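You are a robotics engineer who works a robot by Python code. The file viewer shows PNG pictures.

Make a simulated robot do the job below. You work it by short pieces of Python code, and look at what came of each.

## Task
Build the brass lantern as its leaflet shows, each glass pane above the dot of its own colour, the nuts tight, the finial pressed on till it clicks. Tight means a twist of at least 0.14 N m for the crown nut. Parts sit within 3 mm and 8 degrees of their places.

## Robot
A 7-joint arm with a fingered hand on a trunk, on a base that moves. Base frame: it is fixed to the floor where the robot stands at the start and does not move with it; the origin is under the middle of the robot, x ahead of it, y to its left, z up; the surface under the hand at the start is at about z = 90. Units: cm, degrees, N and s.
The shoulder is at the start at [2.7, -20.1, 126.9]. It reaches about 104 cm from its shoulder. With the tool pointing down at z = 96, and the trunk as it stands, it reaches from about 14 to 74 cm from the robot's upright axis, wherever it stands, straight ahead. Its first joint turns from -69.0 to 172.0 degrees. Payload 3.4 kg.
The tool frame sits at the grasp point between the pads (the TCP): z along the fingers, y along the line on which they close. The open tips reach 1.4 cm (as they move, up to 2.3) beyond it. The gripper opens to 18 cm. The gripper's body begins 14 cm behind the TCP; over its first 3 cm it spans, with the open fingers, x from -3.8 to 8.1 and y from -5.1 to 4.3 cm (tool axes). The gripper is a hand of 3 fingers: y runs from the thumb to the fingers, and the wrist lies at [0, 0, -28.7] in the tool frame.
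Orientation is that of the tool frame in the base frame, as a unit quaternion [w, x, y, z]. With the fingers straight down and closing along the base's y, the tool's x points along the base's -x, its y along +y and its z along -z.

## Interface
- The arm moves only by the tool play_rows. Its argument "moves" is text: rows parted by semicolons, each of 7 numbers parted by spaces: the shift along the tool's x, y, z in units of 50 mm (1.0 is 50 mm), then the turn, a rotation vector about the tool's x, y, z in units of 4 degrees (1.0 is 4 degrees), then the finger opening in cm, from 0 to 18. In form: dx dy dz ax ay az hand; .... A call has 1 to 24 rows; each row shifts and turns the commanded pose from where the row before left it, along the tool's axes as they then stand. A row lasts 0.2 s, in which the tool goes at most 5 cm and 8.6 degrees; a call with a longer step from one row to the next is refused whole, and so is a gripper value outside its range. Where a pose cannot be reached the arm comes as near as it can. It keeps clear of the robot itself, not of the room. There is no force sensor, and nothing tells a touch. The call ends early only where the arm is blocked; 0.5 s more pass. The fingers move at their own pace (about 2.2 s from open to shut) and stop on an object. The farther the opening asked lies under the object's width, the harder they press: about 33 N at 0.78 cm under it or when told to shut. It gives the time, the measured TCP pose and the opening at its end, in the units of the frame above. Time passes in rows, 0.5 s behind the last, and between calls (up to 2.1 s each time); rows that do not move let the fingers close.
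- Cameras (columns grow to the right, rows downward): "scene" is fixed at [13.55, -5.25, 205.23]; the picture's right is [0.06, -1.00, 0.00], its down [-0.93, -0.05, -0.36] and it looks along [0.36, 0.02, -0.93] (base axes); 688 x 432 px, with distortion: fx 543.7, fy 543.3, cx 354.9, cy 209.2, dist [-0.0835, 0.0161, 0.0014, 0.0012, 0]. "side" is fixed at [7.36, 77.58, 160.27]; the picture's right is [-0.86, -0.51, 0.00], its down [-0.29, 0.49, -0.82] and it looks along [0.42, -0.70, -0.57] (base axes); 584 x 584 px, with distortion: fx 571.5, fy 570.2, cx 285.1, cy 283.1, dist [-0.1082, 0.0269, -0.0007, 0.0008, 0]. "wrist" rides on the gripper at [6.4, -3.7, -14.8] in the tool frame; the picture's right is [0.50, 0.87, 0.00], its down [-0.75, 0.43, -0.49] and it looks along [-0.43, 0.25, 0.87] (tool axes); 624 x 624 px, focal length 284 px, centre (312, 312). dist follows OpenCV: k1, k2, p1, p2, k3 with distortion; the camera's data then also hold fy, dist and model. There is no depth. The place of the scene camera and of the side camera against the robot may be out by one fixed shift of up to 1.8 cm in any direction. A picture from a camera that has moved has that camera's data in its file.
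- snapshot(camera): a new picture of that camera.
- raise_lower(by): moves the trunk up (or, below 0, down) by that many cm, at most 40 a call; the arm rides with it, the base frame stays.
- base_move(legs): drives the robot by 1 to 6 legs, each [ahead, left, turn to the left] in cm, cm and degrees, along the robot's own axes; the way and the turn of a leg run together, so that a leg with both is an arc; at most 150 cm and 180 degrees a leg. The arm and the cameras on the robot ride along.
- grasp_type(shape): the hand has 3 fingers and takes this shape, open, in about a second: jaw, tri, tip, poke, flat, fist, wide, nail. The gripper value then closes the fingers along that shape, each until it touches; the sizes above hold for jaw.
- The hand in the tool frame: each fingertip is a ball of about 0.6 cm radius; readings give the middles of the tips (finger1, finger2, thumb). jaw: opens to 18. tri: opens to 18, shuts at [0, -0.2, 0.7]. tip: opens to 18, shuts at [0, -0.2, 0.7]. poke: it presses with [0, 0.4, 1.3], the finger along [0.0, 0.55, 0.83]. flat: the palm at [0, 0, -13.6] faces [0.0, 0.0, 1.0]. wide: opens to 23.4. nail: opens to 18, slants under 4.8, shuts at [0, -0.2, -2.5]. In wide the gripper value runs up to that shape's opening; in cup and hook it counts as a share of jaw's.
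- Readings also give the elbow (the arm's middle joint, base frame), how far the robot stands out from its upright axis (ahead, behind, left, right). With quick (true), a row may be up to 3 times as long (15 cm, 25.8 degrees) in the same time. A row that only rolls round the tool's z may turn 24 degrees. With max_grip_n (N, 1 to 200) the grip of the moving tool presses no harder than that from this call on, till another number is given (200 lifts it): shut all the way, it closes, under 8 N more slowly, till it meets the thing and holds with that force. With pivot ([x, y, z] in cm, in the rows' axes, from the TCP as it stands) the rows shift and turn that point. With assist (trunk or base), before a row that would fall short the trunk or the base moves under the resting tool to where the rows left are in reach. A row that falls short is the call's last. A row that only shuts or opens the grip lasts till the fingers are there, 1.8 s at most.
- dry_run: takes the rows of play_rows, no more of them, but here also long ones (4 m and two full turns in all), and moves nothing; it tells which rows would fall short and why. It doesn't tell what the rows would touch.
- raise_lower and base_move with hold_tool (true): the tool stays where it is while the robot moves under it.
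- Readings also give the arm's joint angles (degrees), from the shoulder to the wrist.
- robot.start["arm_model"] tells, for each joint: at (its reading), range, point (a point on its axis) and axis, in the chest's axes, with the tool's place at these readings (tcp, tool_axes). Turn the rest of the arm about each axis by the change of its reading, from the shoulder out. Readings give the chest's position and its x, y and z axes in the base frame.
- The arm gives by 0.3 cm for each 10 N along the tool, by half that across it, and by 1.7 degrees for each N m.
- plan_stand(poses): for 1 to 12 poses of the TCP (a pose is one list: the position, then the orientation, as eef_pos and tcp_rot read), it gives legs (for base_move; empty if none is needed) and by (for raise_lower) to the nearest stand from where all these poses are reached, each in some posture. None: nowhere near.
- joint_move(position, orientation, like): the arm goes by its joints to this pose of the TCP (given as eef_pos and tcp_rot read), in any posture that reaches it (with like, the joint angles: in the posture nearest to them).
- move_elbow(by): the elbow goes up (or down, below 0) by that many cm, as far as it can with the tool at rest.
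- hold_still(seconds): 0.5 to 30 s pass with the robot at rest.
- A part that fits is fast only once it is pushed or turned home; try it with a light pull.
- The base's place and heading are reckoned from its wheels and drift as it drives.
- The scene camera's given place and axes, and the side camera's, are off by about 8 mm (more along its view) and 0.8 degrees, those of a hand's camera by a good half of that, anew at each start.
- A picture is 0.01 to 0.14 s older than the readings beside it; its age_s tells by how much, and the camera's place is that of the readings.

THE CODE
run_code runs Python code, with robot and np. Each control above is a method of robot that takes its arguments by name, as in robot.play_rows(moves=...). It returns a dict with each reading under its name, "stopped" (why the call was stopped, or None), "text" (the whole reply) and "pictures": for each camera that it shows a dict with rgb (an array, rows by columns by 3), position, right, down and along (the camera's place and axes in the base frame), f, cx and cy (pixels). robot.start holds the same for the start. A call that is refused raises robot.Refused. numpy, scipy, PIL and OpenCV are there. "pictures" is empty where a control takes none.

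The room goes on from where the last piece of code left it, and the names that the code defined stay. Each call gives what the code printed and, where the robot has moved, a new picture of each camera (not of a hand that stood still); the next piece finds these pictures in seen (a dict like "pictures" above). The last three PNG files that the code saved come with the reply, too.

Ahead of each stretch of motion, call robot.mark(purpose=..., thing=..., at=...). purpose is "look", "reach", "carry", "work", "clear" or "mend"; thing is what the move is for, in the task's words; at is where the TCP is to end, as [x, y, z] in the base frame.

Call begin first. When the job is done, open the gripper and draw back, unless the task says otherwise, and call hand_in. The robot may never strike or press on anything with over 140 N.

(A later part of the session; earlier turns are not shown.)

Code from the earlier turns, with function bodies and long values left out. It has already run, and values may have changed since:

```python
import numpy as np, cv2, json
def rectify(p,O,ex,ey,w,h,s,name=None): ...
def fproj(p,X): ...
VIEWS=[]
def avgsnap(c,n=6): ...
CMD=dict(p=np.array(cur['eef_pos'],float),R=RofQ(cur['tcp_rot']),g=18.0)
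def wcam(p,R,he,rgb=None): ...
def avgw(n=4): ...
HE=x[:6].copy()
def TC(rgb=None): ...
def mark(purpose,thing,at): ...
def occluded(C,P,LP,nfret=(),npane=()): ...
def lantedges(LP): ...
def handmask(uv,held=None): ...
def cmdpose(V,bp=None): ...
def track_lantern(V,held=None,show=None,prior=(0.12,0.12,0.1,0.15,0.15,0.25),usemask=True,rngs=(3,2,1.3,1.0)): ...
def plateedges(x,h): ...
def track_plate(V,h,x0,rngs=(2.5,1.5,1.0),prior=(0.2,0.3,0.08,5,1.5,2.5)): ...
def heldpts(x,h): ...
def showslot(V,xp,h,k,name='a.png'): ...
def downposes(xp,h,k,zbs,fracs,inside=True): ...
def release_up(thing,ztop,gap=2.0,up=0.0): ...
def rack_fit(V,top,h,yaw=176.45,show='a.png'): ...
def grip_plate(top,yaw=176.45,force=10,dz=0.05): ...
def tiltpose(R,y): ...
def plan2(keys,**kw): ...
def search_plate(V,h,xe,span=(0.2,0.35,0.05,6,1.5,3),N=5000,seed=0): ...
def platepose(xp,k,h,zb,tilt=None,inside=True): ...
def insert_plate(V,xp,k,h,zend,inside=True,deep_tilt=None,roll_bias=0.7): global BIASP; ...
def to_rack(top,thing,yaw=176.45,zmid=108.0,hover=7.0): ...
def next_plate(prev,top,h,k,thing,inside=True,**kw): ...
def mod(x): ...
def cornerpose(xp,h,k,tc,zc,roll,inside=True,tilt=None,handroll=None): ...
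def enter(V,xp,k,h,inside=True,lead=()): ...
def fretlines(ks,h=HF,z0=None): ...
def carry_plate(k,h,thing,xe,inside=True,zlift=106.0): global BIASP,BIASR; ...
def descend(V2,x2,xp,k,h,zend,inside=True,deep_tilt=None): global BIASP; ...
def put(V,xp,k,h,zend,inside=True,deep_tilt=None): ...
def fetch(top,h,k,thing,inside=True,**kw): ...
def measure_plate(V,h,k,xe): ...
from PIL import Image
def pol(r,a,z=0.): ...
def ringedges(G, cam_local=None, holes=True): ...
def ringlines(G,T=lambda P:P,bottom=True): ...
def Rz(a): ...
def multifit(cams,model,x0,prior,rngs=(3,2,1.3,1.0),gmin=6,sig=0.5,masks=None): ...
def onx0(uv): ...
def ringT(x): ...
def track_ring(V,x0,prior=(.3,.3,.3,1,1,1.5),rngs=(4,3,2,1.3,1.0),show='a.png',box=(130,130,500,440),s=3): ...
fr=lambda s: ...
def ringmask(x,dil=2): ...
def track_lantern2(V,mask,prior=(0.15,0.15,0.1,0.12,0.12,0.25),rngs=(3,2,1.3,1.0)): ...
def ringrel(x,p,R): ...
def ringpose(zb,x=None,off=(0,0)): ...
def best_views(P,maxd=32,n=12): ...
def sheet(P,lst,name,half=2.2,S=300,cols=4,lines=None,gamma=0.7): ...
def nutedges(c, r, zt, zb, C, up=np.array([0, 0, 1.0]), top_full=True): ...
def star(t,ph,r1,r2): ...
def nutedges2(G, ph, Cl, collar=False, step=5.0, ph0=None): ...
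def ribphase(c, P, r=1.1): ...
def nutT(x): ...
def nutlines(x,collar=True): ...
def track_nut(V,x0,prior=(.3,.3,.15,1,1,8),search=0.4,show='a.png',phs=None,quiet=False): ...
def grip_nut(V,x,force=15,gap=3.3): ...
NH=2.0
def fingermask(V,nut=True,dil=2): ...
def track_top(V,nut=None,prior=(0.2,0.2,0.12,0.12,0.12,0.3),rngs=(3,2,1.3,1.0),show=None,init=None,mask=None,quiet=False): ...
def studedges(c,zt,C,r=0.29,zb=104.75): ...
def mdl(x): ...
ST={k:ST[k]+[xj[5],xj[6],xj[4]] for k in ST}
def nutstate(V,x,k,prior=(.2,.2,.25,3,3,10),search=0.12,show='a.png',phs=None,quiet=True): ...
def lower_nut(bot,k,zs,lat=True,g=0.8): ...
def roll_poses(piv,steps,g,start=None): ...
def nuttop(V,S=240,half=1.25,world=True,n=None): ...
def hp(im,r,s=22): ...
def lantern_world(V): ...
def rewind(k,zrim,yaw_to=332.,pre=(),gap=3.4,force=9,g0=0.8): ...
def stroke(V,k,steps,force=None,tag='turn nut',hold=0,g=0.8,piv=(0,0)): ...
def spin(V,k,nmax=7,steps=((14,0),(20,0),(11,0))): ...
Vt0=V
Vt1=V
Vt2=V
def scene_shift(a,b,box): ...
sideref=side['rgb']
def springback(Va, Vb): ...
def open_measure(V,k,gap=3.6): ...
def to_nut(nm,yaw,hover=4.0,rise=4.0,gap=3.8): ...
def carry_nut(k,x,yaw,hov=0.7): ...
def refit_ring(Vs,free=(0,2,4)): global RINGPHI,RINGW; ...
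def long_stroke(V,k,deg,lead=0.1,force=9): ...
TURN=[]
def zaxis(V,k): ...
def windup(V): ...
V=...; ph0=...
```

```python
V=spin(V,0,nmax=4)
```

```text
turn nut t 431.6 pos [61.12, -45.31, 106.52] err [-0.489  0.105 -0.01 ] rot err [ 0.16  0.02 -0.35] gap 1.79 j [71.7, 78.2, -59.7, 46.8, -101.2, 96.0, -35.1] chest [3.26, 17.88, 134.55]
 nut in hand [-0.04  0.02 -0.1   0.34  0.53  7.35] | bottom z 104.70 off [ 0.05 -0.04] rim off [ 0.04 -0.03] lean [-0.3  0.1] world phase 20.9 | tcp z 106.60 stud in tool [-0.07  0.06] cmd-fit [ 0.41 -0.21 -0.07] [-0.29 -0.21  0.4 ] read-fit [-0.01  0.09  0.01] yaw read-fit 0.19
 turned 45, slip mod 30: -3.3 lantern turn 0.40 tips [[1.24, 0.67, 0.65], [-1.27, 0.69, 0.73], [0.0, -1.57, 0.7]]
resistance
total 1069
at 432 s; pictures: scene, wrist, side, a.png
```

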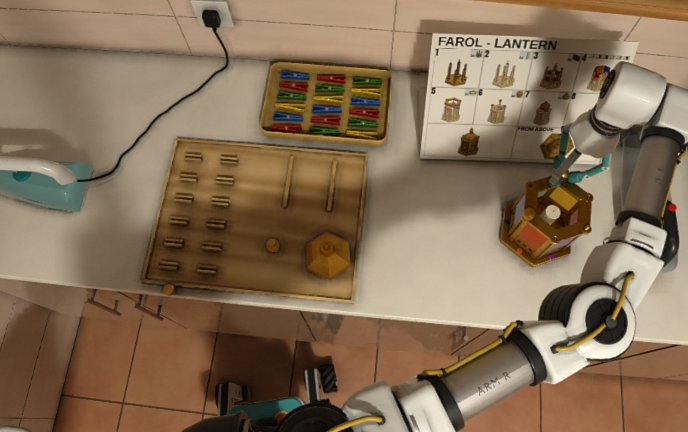

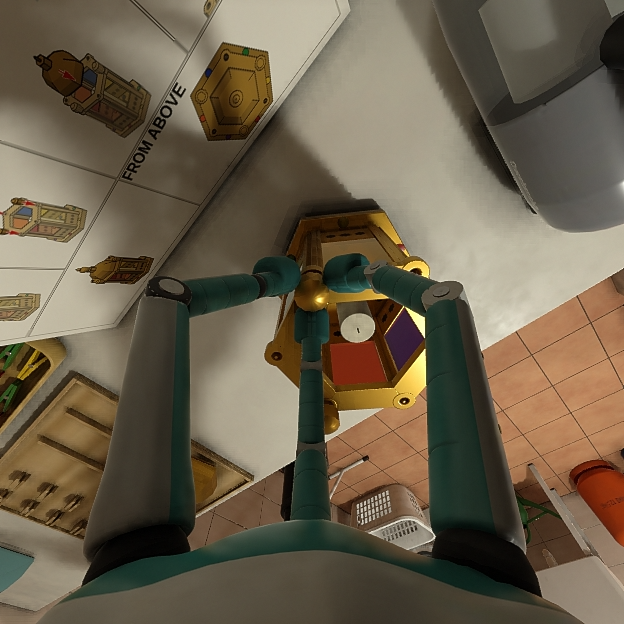

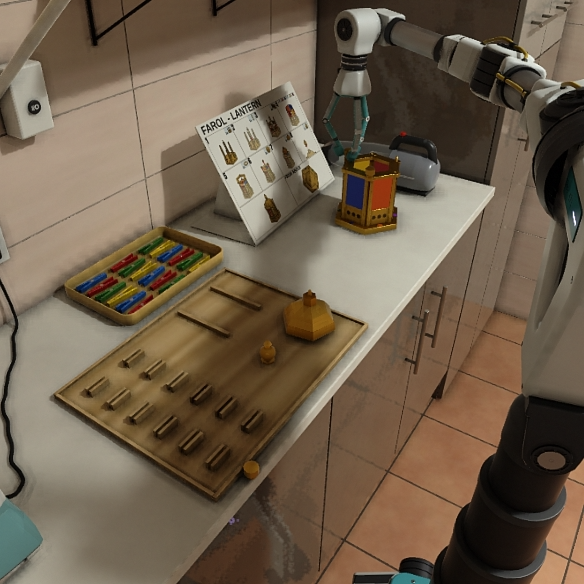

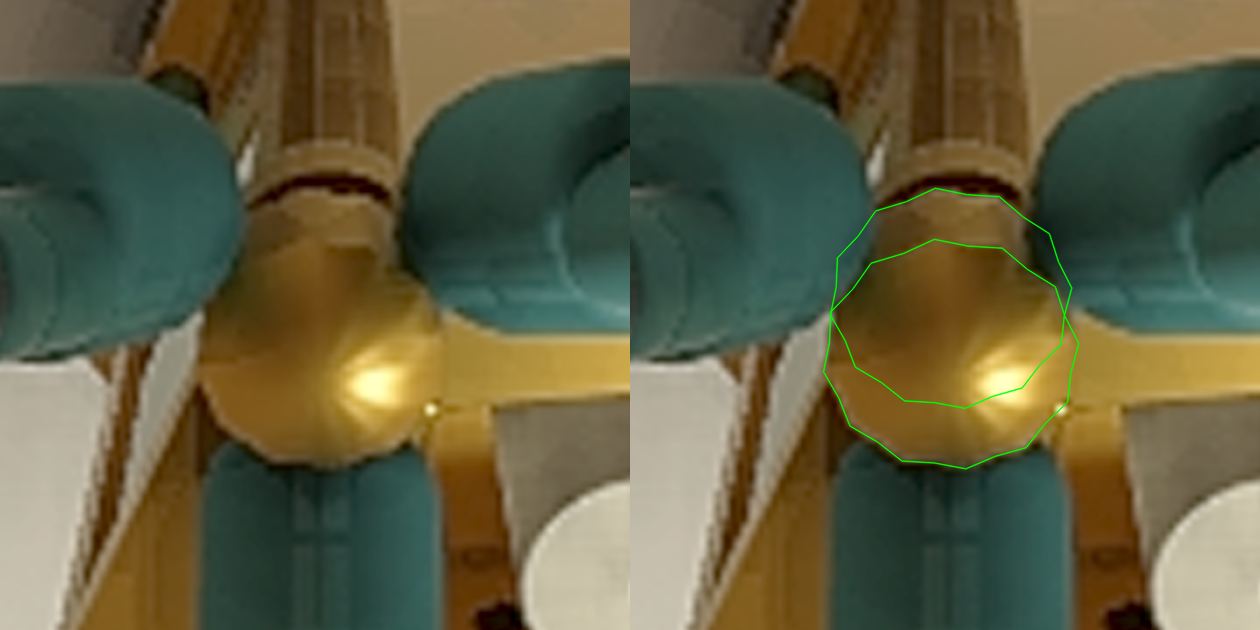

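```python
def f2off(V):
    im=V['wrist']['rgb'].astype(float)[324:334,290:340];g=np.clip((im[...,1]-im[...,0])/(im[...,1]+im[...,0]+1)/0.12,0,1)
    u=(g*np.arange(290,340)).sum()/g.sum();return u-fproj(TC(),V['nut'][None,:3]+[0,0,0.6])[0][0]
print([round(f2off(v),1) for v in VIEWS if 'nut' in v and isinstance(v['nut'],np.ndarray)])
def spin(V,k,nmax=7,steps=((14,0),(20,0),(11,0))):
    f0=f2off(V)
    for i in range(nmax):
        if V['j'][6]+sum(s[0] for s in steps)>166: print('end of wrist');break
        V=stroke(V,k,list(steps));TURN.append(sum(s[0] for s in steps));print(' finger bend %.1f'%f2off(V))
        if V['slip']>5.5 or f2off(V)>max(3.2,f0+2.5) or abs(lantern_world(V))>0.9: print('resistance');break
    print('total',sum(TURN));return V
V=spin(V,0,nmax=3)
```

```text
[np.float64(-3.2), np.float64(-3.2), np.float64(-3.0), np.float64(-3.0), np.float64(-2.6), np.float64(-0.1), np.float64(-0.2), np.float64(-0.7), np.float64(-1.2), np.float64(1.8), np.float64(1.4), np.float64(0.3), np.float64(0.2), np.float64(1.6), np.float64(0.9), np.float64(1.0), np.float64(-0.9), np.float64(0.8), np.float64(0.6), np.float64(-0.2), np.float64(-0.4), np.float64(-0.5), np.float64(-0.2), np.float64(0.0), np.float64(-1.7), np.float64(0.4), np.float64(0.7), np.float64(0.4), np.float64(0.0), np.float64(0.5), np.float64(1.3), np.float64(4.8), np.float64(8.3), np.float64(8.4), np.float64(8.9), np.float64(1.7), np.float64(-1.0), np.float64(-1.0), np.float64(-1.4), np.float64(-1.5), np.float64(0.1), np.float64(0.1), np.float64(-1.0), np.float64(-0.1), np.float64(0.2), np.float64(0.7), np.float64(0.2), np.float64(0.2)]
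turn nut t 432.7 pos [61.12, -45.31, 106.5] err [-0.489  0.105 -0.03 ] rot err [ 0.14  0.21 -0.18] gap 1.77 j [70.9, 78.0, -58.2, 46.6, -101.9, 96.3, 9.6] chest [3.26, 17.88, 134.55]
 nut in hand [-0.07  0.06  0.02  1.25  0.36  7.81] | bottom z 104.58 off [0.08 0.01] rim off [0.07 0.04] lean [-0.4  0.8] world phase 6.6 | tcp z 106.60 stud in tool [-0.    0.09] cmd-fit [ 0.41 -0.22 -0.07] [-0.2  -0.45  0.18] read-fit [-0.05  0.04 -0.06] yaw read-fit -0.03
 turned 45, slip mod 30: 0.5 lantern turn 0.18 tips [[1.24, 0.67, 0.65], [-1.28, 0.8, 0.64], [0.0, -1.57, 0.7]]
 finger bend -0.1
turn nut t 434.0 pos [61.13, -45.28, 106.52] err [-0.479  0.135 -0.01 ] rot err [ 0.09  0.24 -0.11] gap 1.87 j [69.9, 77.8, -56.7, 46.7, -102.7, 96.6, 54.6] chest [3.25, 17.93, 134.55]
 nut in hand [-0.08  0.02  0.13  0.49 -0.1  -1.3 ] | bottom z 104.51 off [0.1  0.03] rim off [0.11 0.05] lean [0.2 0.4] world phase 12.7 | tcp z 106.64 stud in tool [0.04 0.  ] cmd-fit [ 0.45 -0.27 -0.11] [-0.1  -0.37  0.04] read-fit [ 0.16 -0.12 -0.05] yaw read-fit -0.10
 turned 45, slip mod 30: 20.9 lantern turn 0.04 tips [[1.2, 0.82, 0.71], [-1.2, 0.72, 0.73], [0.0, -1.57, 0.7]]
 finger bend -0.3
resistance
total 1159
at 434 s; pictures: scene, wrist, side, a.png
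```

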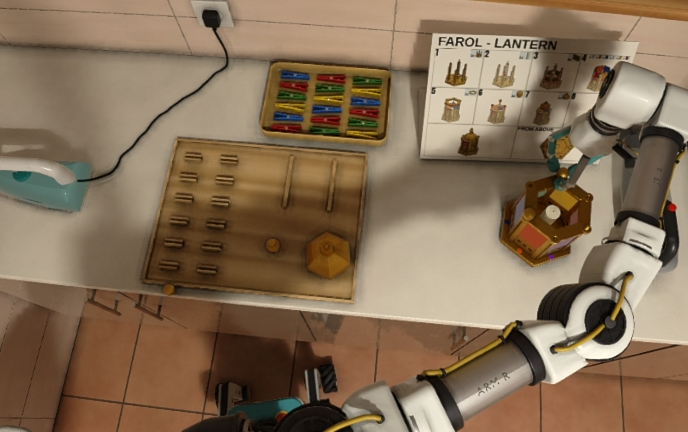

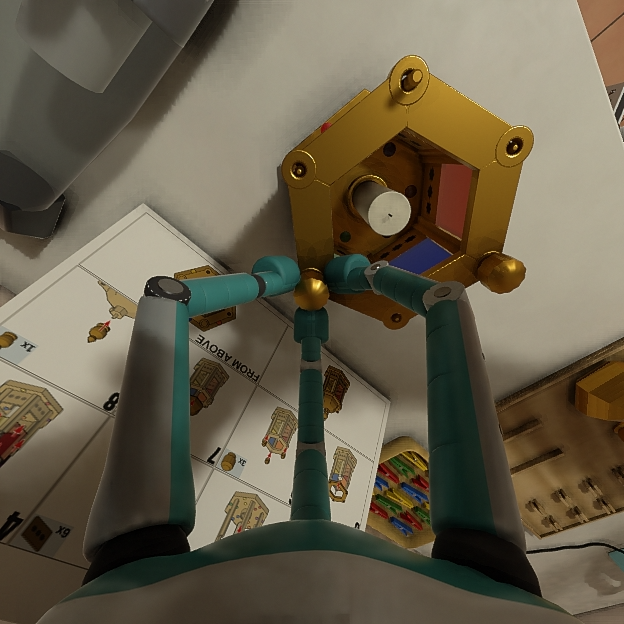

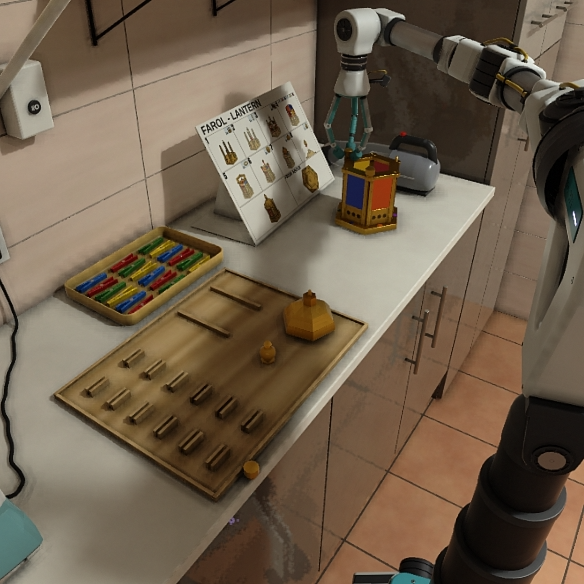

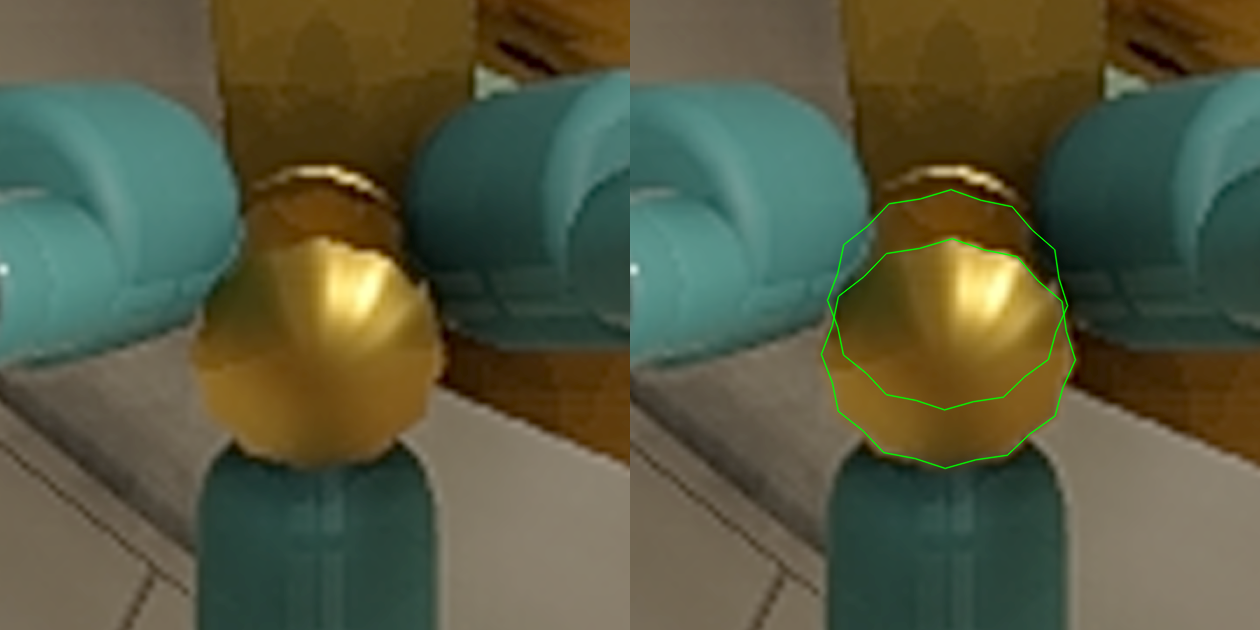

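```python
V=stroke(V,0,[(4,0),(7,0),(7,0),(6,0)],force=28,hold=2);TURN.append(24);print('bend %.1f'%f2off(V),V['j'][6])
if lantern_world(V)>-0.35:
    V=stroke(V,0,[(5,0),(7,0),(7,0),(3,0)]);TURN.append(22);print('bend %.1f'%f2off(V),V['j'][6])
```

```text
turn nut t 435.9 pos [61.28, -45.28, 106.52] err [-0.329  0.135 -0.01 ] rot err [ 0.02  0.23 -0.1 ] gap 1.91 j [69.5, 77.8, -55.9, 46.7, -103.0, 96.8, 78.5] chest [3.39, 17.92, 134.54]
 nut in hand [ 0.03  0.05  0.01  0.99 -1.32 10.17] | bottom z 104.61 off [ 0.15 -0.05] rim off [ 0.13 -0.01] lean [-0.6  1.1] world phase 0.2 | tcp z 106.63 stud in tool [0.15 0.04] cmd-fit [ 0.34 -0.21 -0.1 ] [-0.14 -0.54 -0.03] read-fit [-0.08 -0.08  0.06] yaw read-fit -0.14
 turned 24, slip mod 30: 11.5 lantern turn -0.03 tips [[1.39, 0.6, 0.76], [-0.92, 0.91, 0.53], [0.04, -1.35, 0.64]]
bend 3.6 78.5
turn nut t 437.3 pos [61.24, -45.3, 106.52] err [-0.369  0.115 -0.01 ] rot err [0.09 0.33 0.2 ] gap 1.9 j [68.9, 77.7, -55.1, 46.7, -103.3, 96.9, 100.2] chest [3.37, 17.92, 134.54]
 nut in hand [-0.01  0.05  0.03 -0.25 -0.84 10.99] | bottom z 104.58 off [0.13 0.  ] rim off [0.11 0.01] lean [-0.4  0.2] world phase 9.2 | tcp z 106.62 stud in tool [ 0.08 -0.01] cmd-fit [ 0.41 -0.24 -0.09] [-0.04 -0.43 -0.25] read-fit [ 0.09 -0.12 -0.02] yaw read-fit -0.14
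 turned 22, slip mod 30: 0.8 lantern turn -0.25 tips [[1.31, 0.59, 0.65], [-0.97, 0.81, 0.54], [0.04, -1.35, 0.64]]
bend 2.3 100.2
at 437 s; pictures: scene, wrist, side, a.png
```

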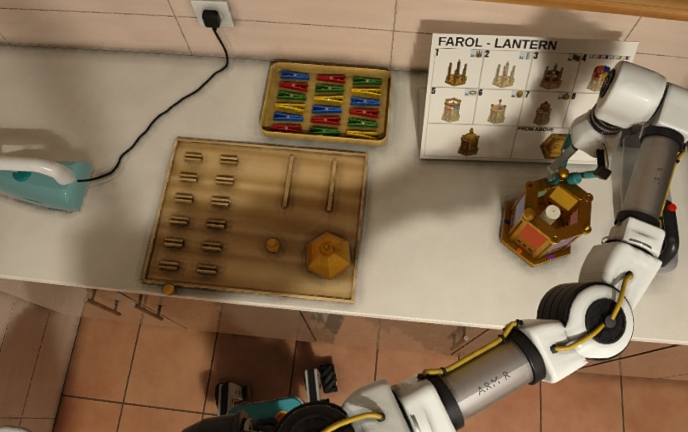

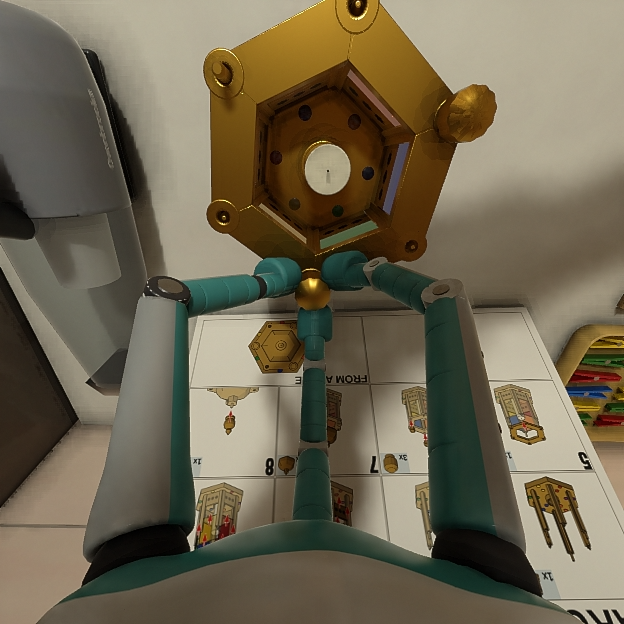

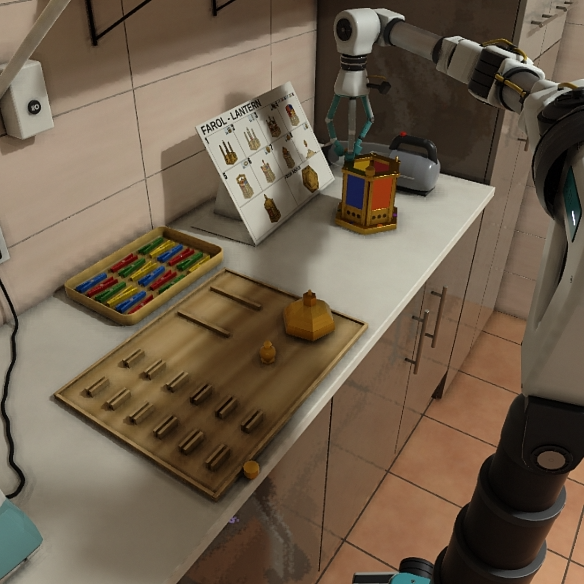

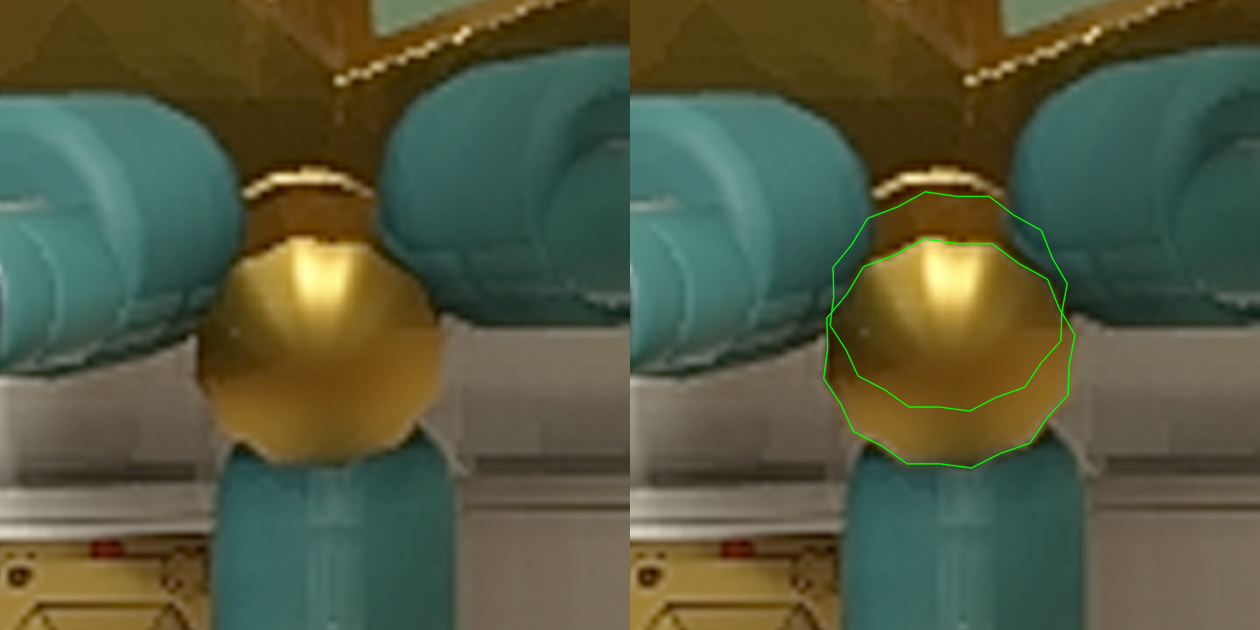

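```python
V=stroke(V,0,[(4,0),(5,0),(3,0)]);TURN.append(12);print('bend %.1f'%f2off(V),V['j'][6])
mark('clear','nut',np.r_[ST[0][:2],111])
V=open_measure(V,0)
```

```text
turn nut t 438.5 pos [61.23, -45.29, 106.52] err [-0.379  0.125 -0.01 ] rot err [0.09 0.21 0.06] gap 1.94 j [68.6, 77.8, -54.7, 46.9, -103.4, 96.9, 112.4] chest [3.35, 17.92, 134.54]
 nut in hand [-0.02  0.04  0.04 -0.6  -0.79 11.82] | bottom z 104.60 off [ 0.12 -0.  ] rim off [0.09 0.  ] lean [-0.7  0.1] world phase 28.0 | tcp z 106.64 stud in tool [ 0.04 -0.02] cmd-fit [ 0.44 -0.26 -0.11] [ 0.03 -0.28 -0.2 ] read-fit [ 0.11  0.   -0.04] yaw read-fit -0.09
 turned 12, slip mod 30: 0.8 lantern turn -0.20 tips [[1.31, 0.59, 0.65], [-0.97, 0.81, 0.54], [-0.03, -1.47, 0.59]]
bend 2.2 112.4
let go t 439.8 pos [61.19, -45.28, 106.73] err [-0.419  0.135  0.2  ] rot err [-0.06  0.15 -0.31] gap 3.63 j [68.7, 77.7, -54.7, 46.7, -103.5, 97.0, 112.7] chest [3.23, 17.97, 134.57]
 nut in hand [-0.03 -0.03  0.06  0.59  1.36 11.14] | bottom z 104.71 off [-0.02  0.03] rim off [0.04 0.01] lean [ 1.7 -0.4] world phase 26.9 | tcp z 106.77 stud in tool [-0.01 -0.06] cmd-fit [ 0.45 -0.32 -0.24] [ 0.1  -0.26  0.27] read-fit [ 0.11 -0.11 -0.05] yaw read-fit -0.13
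lag now 0.27 [68.7, 77.7, -54.7, 46.7, -103.5, 97.0, 112.7] [68.6, 77.8, -54.7, 46.9, -103.4, 96.9, 112.4]
spring-back: n 230 rms 0.14 shift [-0.047  0.021  0.093] rot [ 0.031 -0.177 -0.325] q7 112.4 -> 112.7 | twist about 0.19 N m
at 440 s; pictures: scene, wrist, side, a.png
```

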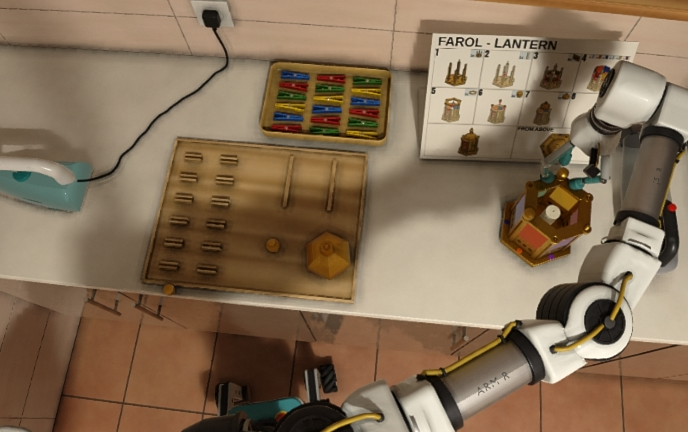

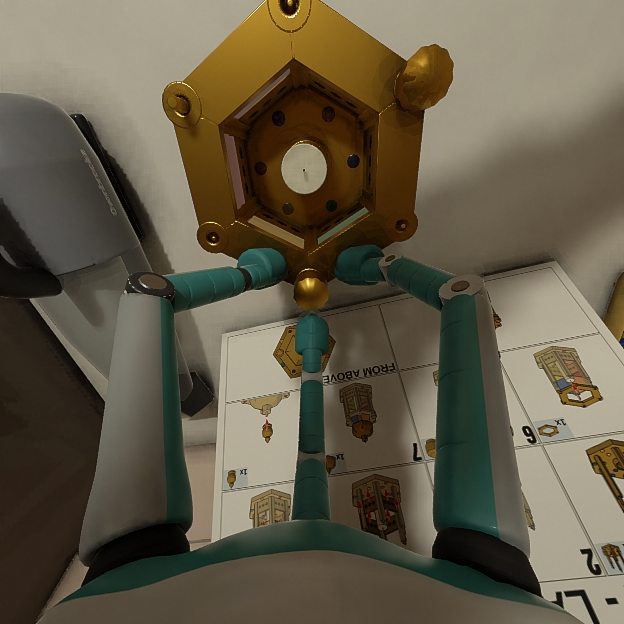

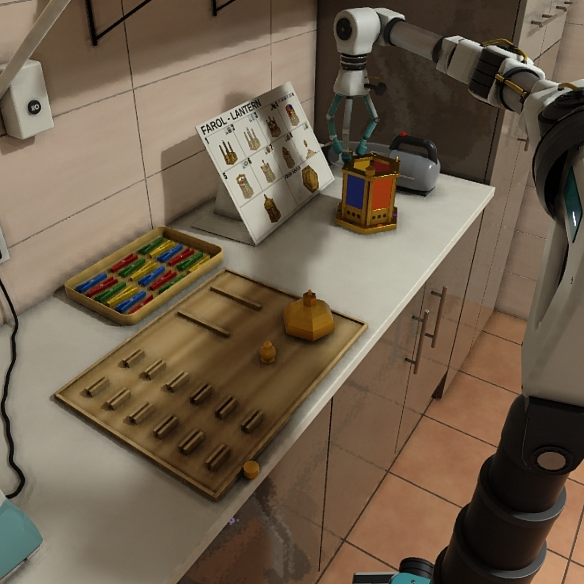

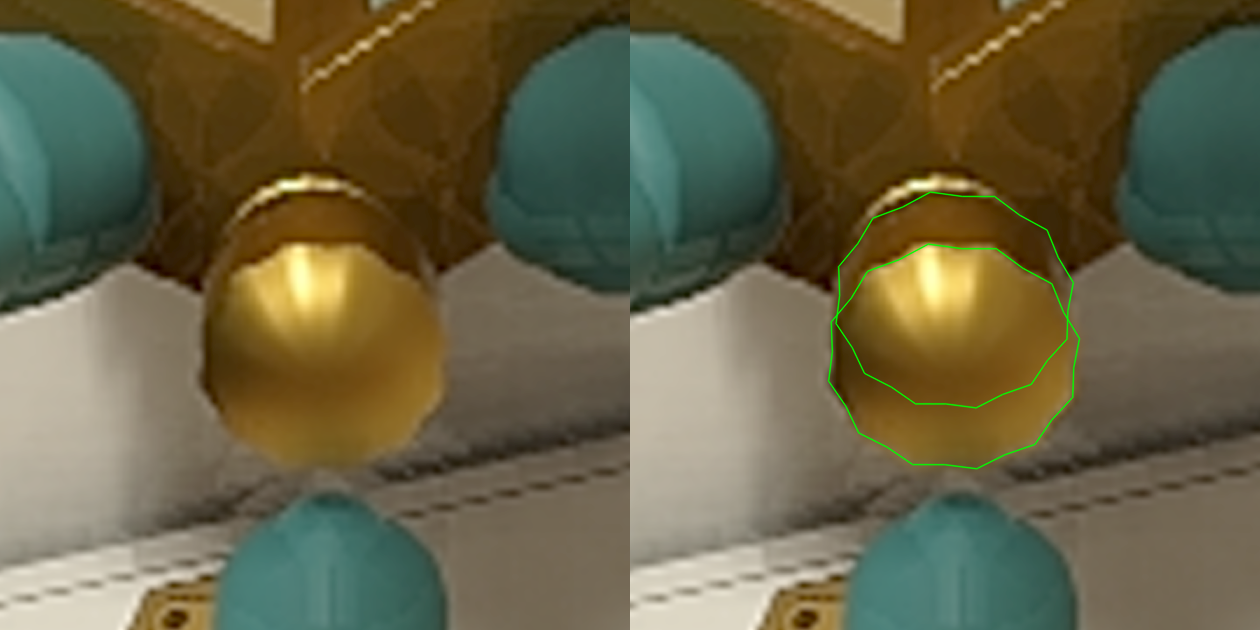

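```python
mark('work','nut',np.r_[ST[0][:2],106.7])
V=stroke(V,0,[(5,0),(8,0),(8,0),(7,0),(4,0)],force=28,hold=2);TURN.append(32);print('bend %.1f'%f2off(V),V['j'][6])
```

```text
turn nut t 442.5 pos [61.08, -44.95, 106.52] err [-0.529  0.465 -0.01 ] rot err [ 0.14  0.18 -0.35] gap 2.15 j [71.2, 78.2, -59.0, 47.0, -101.5, 96.4, 145.0] chest [3.27, 18.02, 134.55]
 nut in hand [-0.22  0.03 -0.17  1.49 -0.54 17.44] | bottom z 104.79 off [-0.03  0.08] rim off [0.04 0.11] lean [1.9 0.9] world phase 1.2 | tcp z 106.62 stud in tool [-0.32 -0.02] cmd-fit [ 0.54 -0.59 -0.09] [ 0.03 -0.53  0.2 ] read-fit [ 0.03 -0.12  0.  ] yaw read-fit 0.03
 turned 32, slip mod 30: 6.3 lantern turn 0.20 tips [[1.03, -0.08, 0.53], [-1.19, 1.12, 0.57], [-0.02, -1.31, 0.49]]
bend 5.5 145.0
at 442 s; pictures: scene, wrist, side, a.png
```

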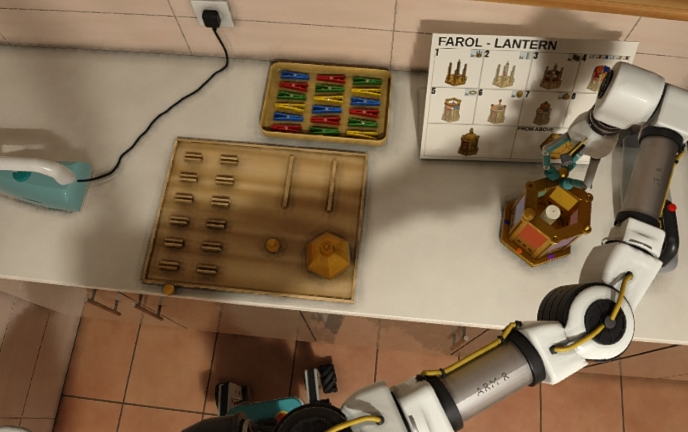

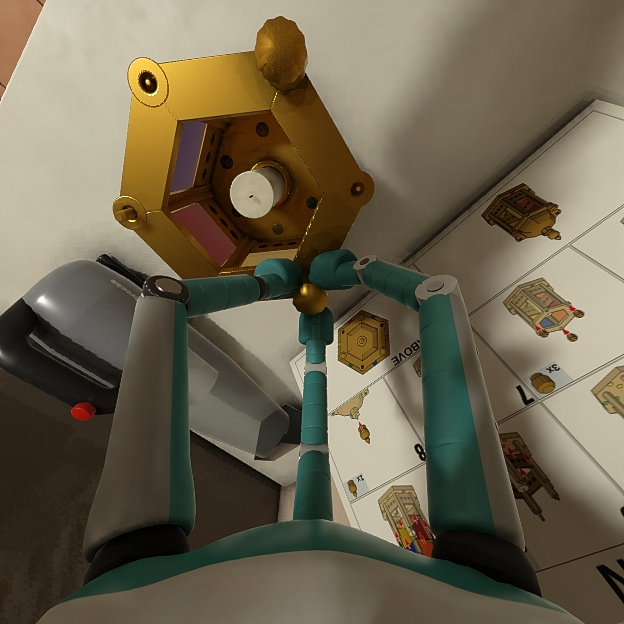

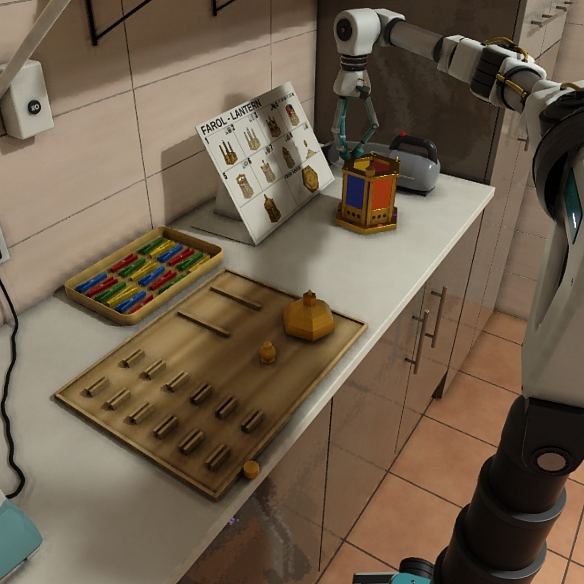

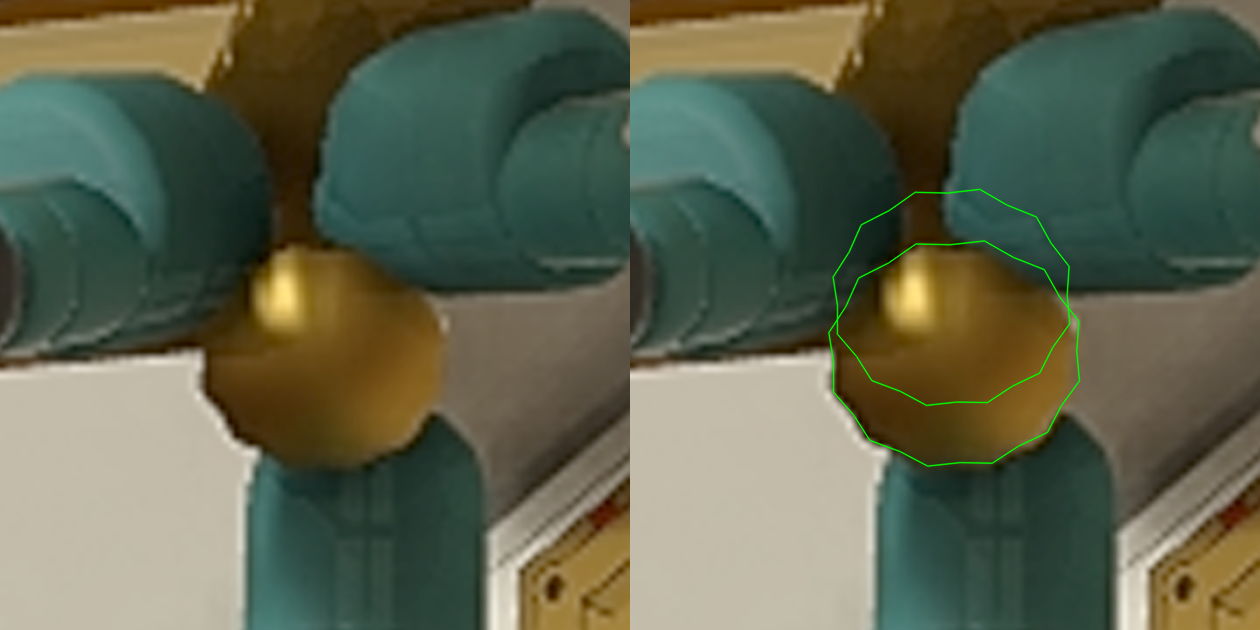

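```python
Vb0=VIEWS[-2];Vb1=V
V=open_measure(V,0)
Vb2=V;V['wrist']['rgb']=avgw(16)
ims=[]
for Vv in (Vb0,Vb1,Vb2):
    p,R=Vv['fit'];c=wcam(p,R,HE,Vv['wrist']['rgb']);q=p+R@Vv['nut'][:3]
    ims.append(np.clip(255*(rectify(c,q+[1.6,1.6,0.1],[0,-1,0],[-1,0,0],3.2,3.2,125)/255.)**0.7,0,255).astype(np.uint8))
Image.fromarray(np.hstack(ims)).save('b.png')
```

```text
let go t 443.6 pos [61.36, -45.15, 106.66] err [-0.249  0.265  0.13 ] rot err [ 0.23  0.11 -0.35] gap 3.85 j [71.6, 77.9, -58.9, 46.4, -101.9, 96.4, 144.6] chest [3.32, 17.99, 134.56]
 nut in hand [-0.15 -0.02  0.23  0.41  0.32 14.67] | bottom z 104.50 off [ 0.1  -0.03] rim off [ 0.13 -0.04] lean [ 0.9 -0.2] world phase 28.5 | tcp z 106.72 stud in tool [-0.08 -0.14] cmd-fit [ 0.37 -0.38 -0.19] [ 0.   -0.4   0.19] read-fit [-0.02 -0.13  0.01] yaw read-fit -0.06
lag now 0.19 [71.6, 77.9, -58.9, 46.4, -101.9, 96.4, 144.6] [71.2, 78.2, -59.0, 47.0, -101.5, 96.4, 145.0]
spring-back: n 180 rms 0.17 shift [ 0.111 -0.12   0.035] rot [-0.138 -0.439 -0.327] q7 145.0 -> 144.6 | twist about 0.19 N m
at 444 s; pictures: scene, wrist, side, a.png, b.png
```

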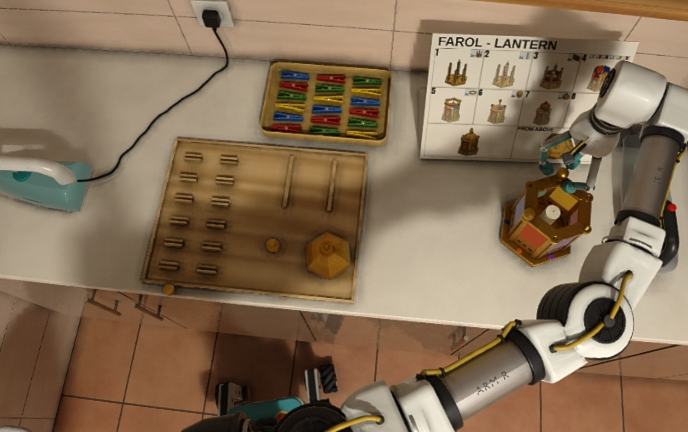

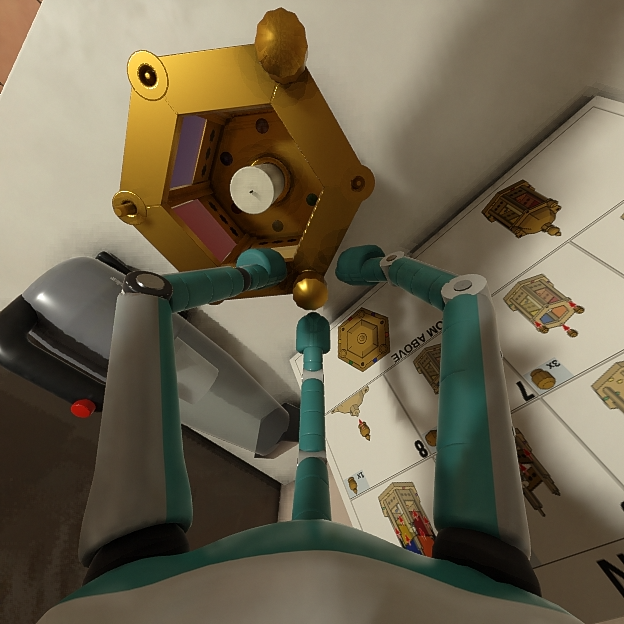

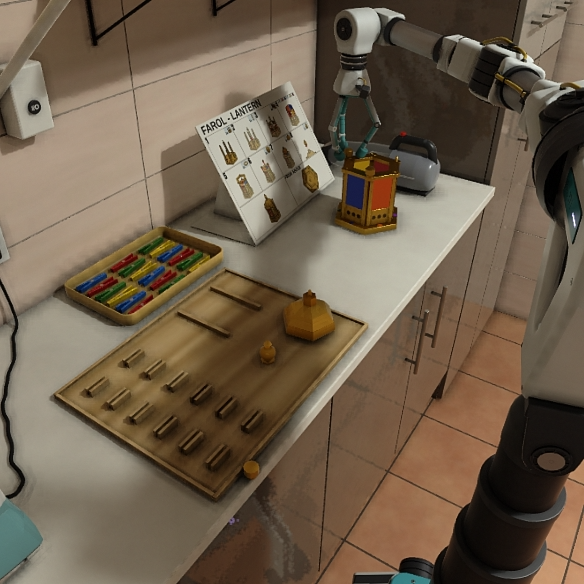

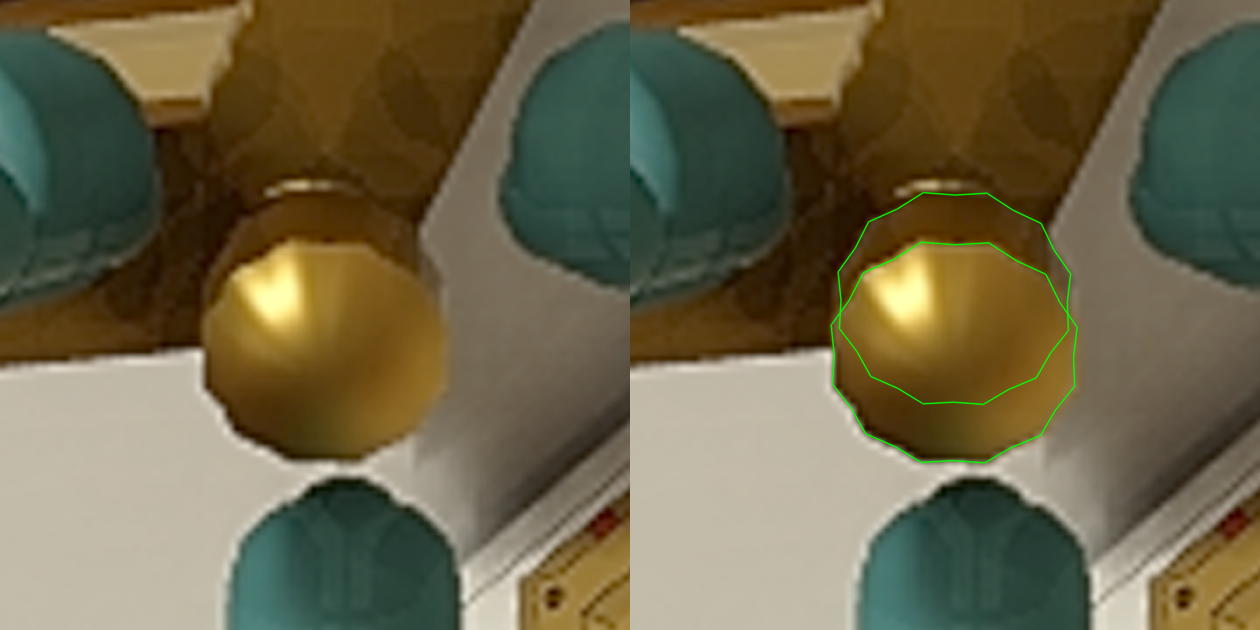

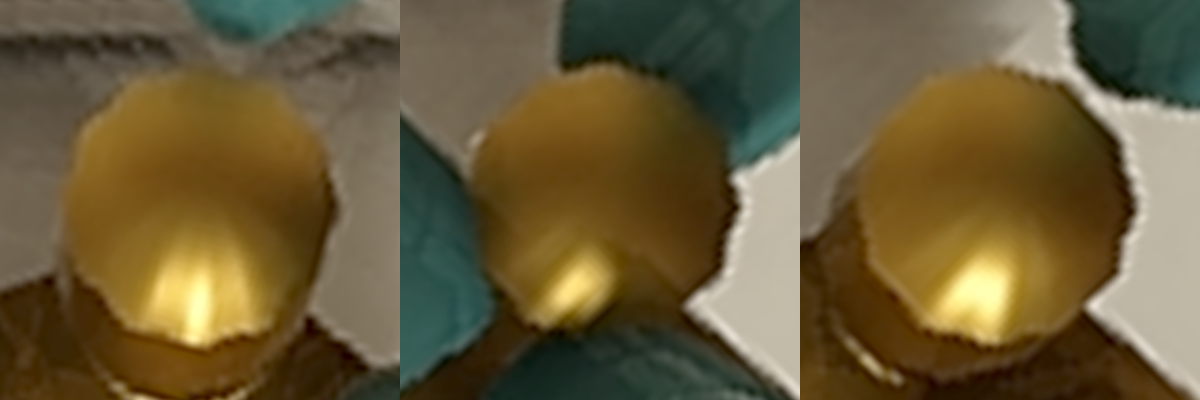

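```python
ST[0]=ST[0]+[0.06,-0.02,0]
V=rewind(0,106.62,yaw_to=150.,force=12);print('bend %.1f'%f2off(V),'lag %.2f'%lantern_world(V),V['j'][6]+CMD['yaw'])
V=stroke(V,0,[(5,0),(8,0),(7,0)]);print('bend %.1f'%f2off(V),V['j'][6]+CMD['yaw'])
sn=avgsnap('side')['rgb'];print(scene_shift(sideref,sn,(332,200,402,238)))
```

```text
regrip t 446.5 pos [61.15, -45.09, 106.61] err [-0.519  0.345  0.12 ] rot err [-0.07  0.35 -0.16] gap 2.17 j [71.6, 77.9, -59.1, 46.5, -102.0, 96.4, 8.6] chest [3.3, 17.97, 134.5]
 nut in hand [-0.03  0.06  0.01  1.25 -0.11 28.1 ] | bottom z 104.57 off [0.02 0.04] rim off [-0.    0.06] lean [-0.5  0.5] world phase 28.0 | tcp z 106.58 stud in tool [0.02 0.02] cmd-fit [ 0.45 -0.28 -0.09] [-0.06 -0.62  0.07] read-fit [-0.01  0.08  0.02] yaw read-fit -0.07
[[1.3, 0.81, 0.62], [-1.17, 0.77, 0.55], [-0.01, -1.4, 0.54]]
bend -0.8 lag 0.07 158.6
turn nut t 447.7 pos [61.27, -45.23, 106.75] err [-0.399  0.205  0.26 ] rot err [ 0.11  0.04 -0.12] gap 2.13 j [71.0, 78.0, -58.3, 46.4, -102.0, 96.4, 28.5] chest [3.27, 17.95, 134.5]
 nut in hand [-0.11  0.08  0.03  0.96  0.56 48.57] | bottom z 104.57 off [-0.    0.03] rim off [0.   0.06] lean [0.1 0.8] world phase 28.4 | tcp z 106.60 stud in tool [-0.08  0.03] cmd-fit [ 0.53 -0.19 -0.11] [-0.27 -0.32  0.13] read-fit [-0.12  0.1   0.05] yaw read-fit -0.10
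 turned 20, slip mod 30: 20.5 lantern turn 0.13 tips [[1.31, 0.47, 0.55], [-1.04, 1.05, 0.62], [-0.01, -1.4, 0.54]]
bend 3.9 158.50000761239346
side diff 0.8245801276036779
(0.864, array([ 0.27, -0.47], dtype=float32))
at 448 s; pictures: scene, wrist, side, a.png
```

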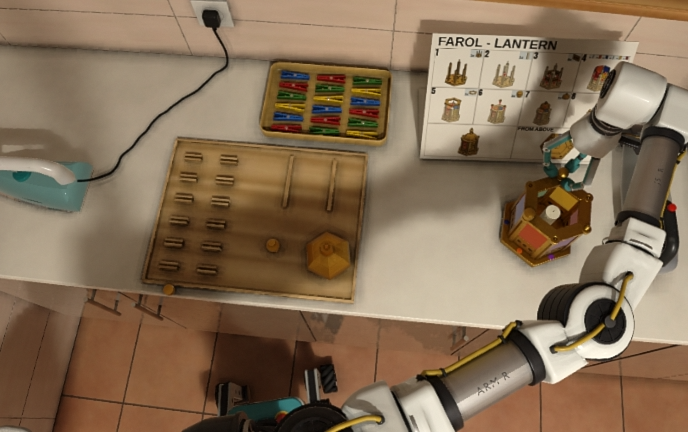

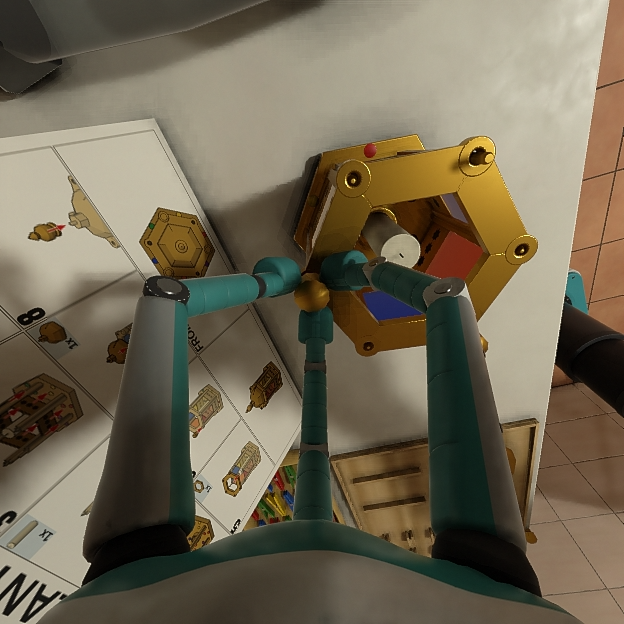

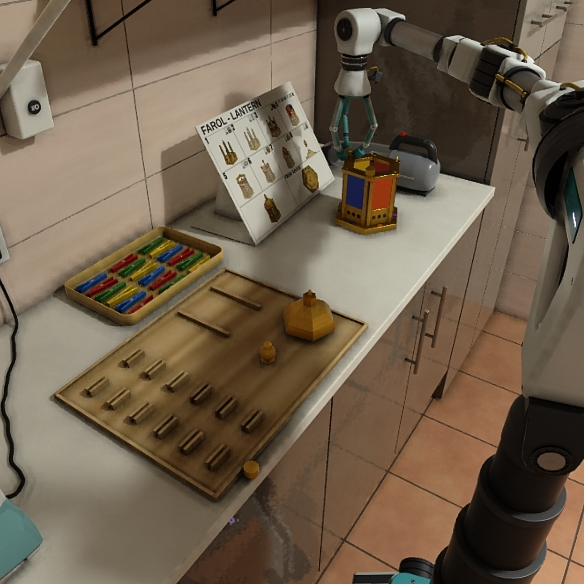

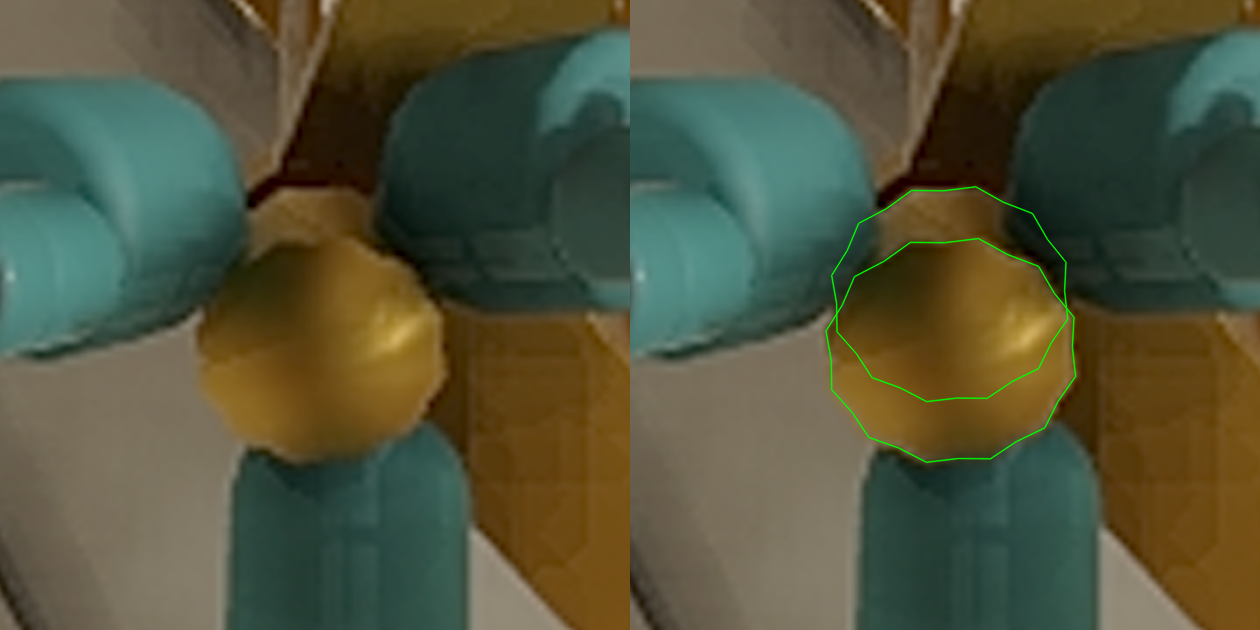

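```python
V=stroke(V,0,[(5,0),(7,0),(6,0)],force=20,hold=1);print('bend %.1f'%f2off(V),V['j'][6]+CMD['yaw'])
if lantern_world(V)>-0.45 and abs(V['tips'][0][1]-0.7)<0.55:
    V=stroke(V,0,[(5,0),(7,0),(6,0)],force=28,hold=0);print('bend %.1f'%f2off(V),V['j'][6]+CMD['yaw'])
```

```text
turn nut t 449.2 pos [61.57, -45.23, 106.57] err [-0.099  0.205  0.08 ] rot err [-0.22 -0.04  0.01] gap 1.35 j [70.7, 77.8, -57.7, 46.5, -102.5, 96.2, 46.4] chest [3.3, 17.97, 134.52]
 nut in hand [-0.06  0.27  0.06 -2.46  3.97 39.15] | bottom z 104.50 off [0.25 0.1 ] rim off [0.4  0.07] lean [ 4.5 -0.9] world phase 0.7 | tcp z 106.55 stud in tool [0.34 0.36] cmd-fit [ 0.04 -0.06 -0.06] [-0.11  0.09  0.47] read-fit [ 0.05  0.23 -0.01] yaw read-fit 0.40
 turned 18, slip mod 30: 20.6 lantern turn 0.47 tips [[-2.01, 0.63, -0.62], [-0.64, -1.15, -0.04], [0.01, -0.82, 0.38]]
bend -7.2 158.40000761239352
turn nut t 450.8 pos [61.59, -45.13, 106.91] err [-0.079  0.305  0.42 ] rot err [ 0.24 -0.22 -0.33] gap 0.0 j [70.7, 77.8, -56.9, 46.3, -102.6, 96.6, 64.6] chest [3.27, 18.1, 134.42]
 nut in hand [ 0.03  0.36  0.04 -1.98  5.25 37.63] | bottom z 104.92 off [-0.04  0.44] rim off [0.14 0.37] lean [ 5.  -1.9] world phase 10.9 | tcp z 106.95 stud in tool [ 0.19 -0.  ] cmd-fit [ 0.3  -0.28 -0.46] [-0.24  0.35  0.68] read-fit [0.07 0.01 0.05] yaw read-fit 0.24
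 turned 18, slip mod 30: -1.5 lantern turn 0.68 tips [[-1.44, 0.26, 0.17], [-0.73, -1.05, 0.46], [-0.09, -0.58, 0.62]]
bend -17.7 158.6000076123935
at 451 s; pictures: scene, wrist, side, a.png
```

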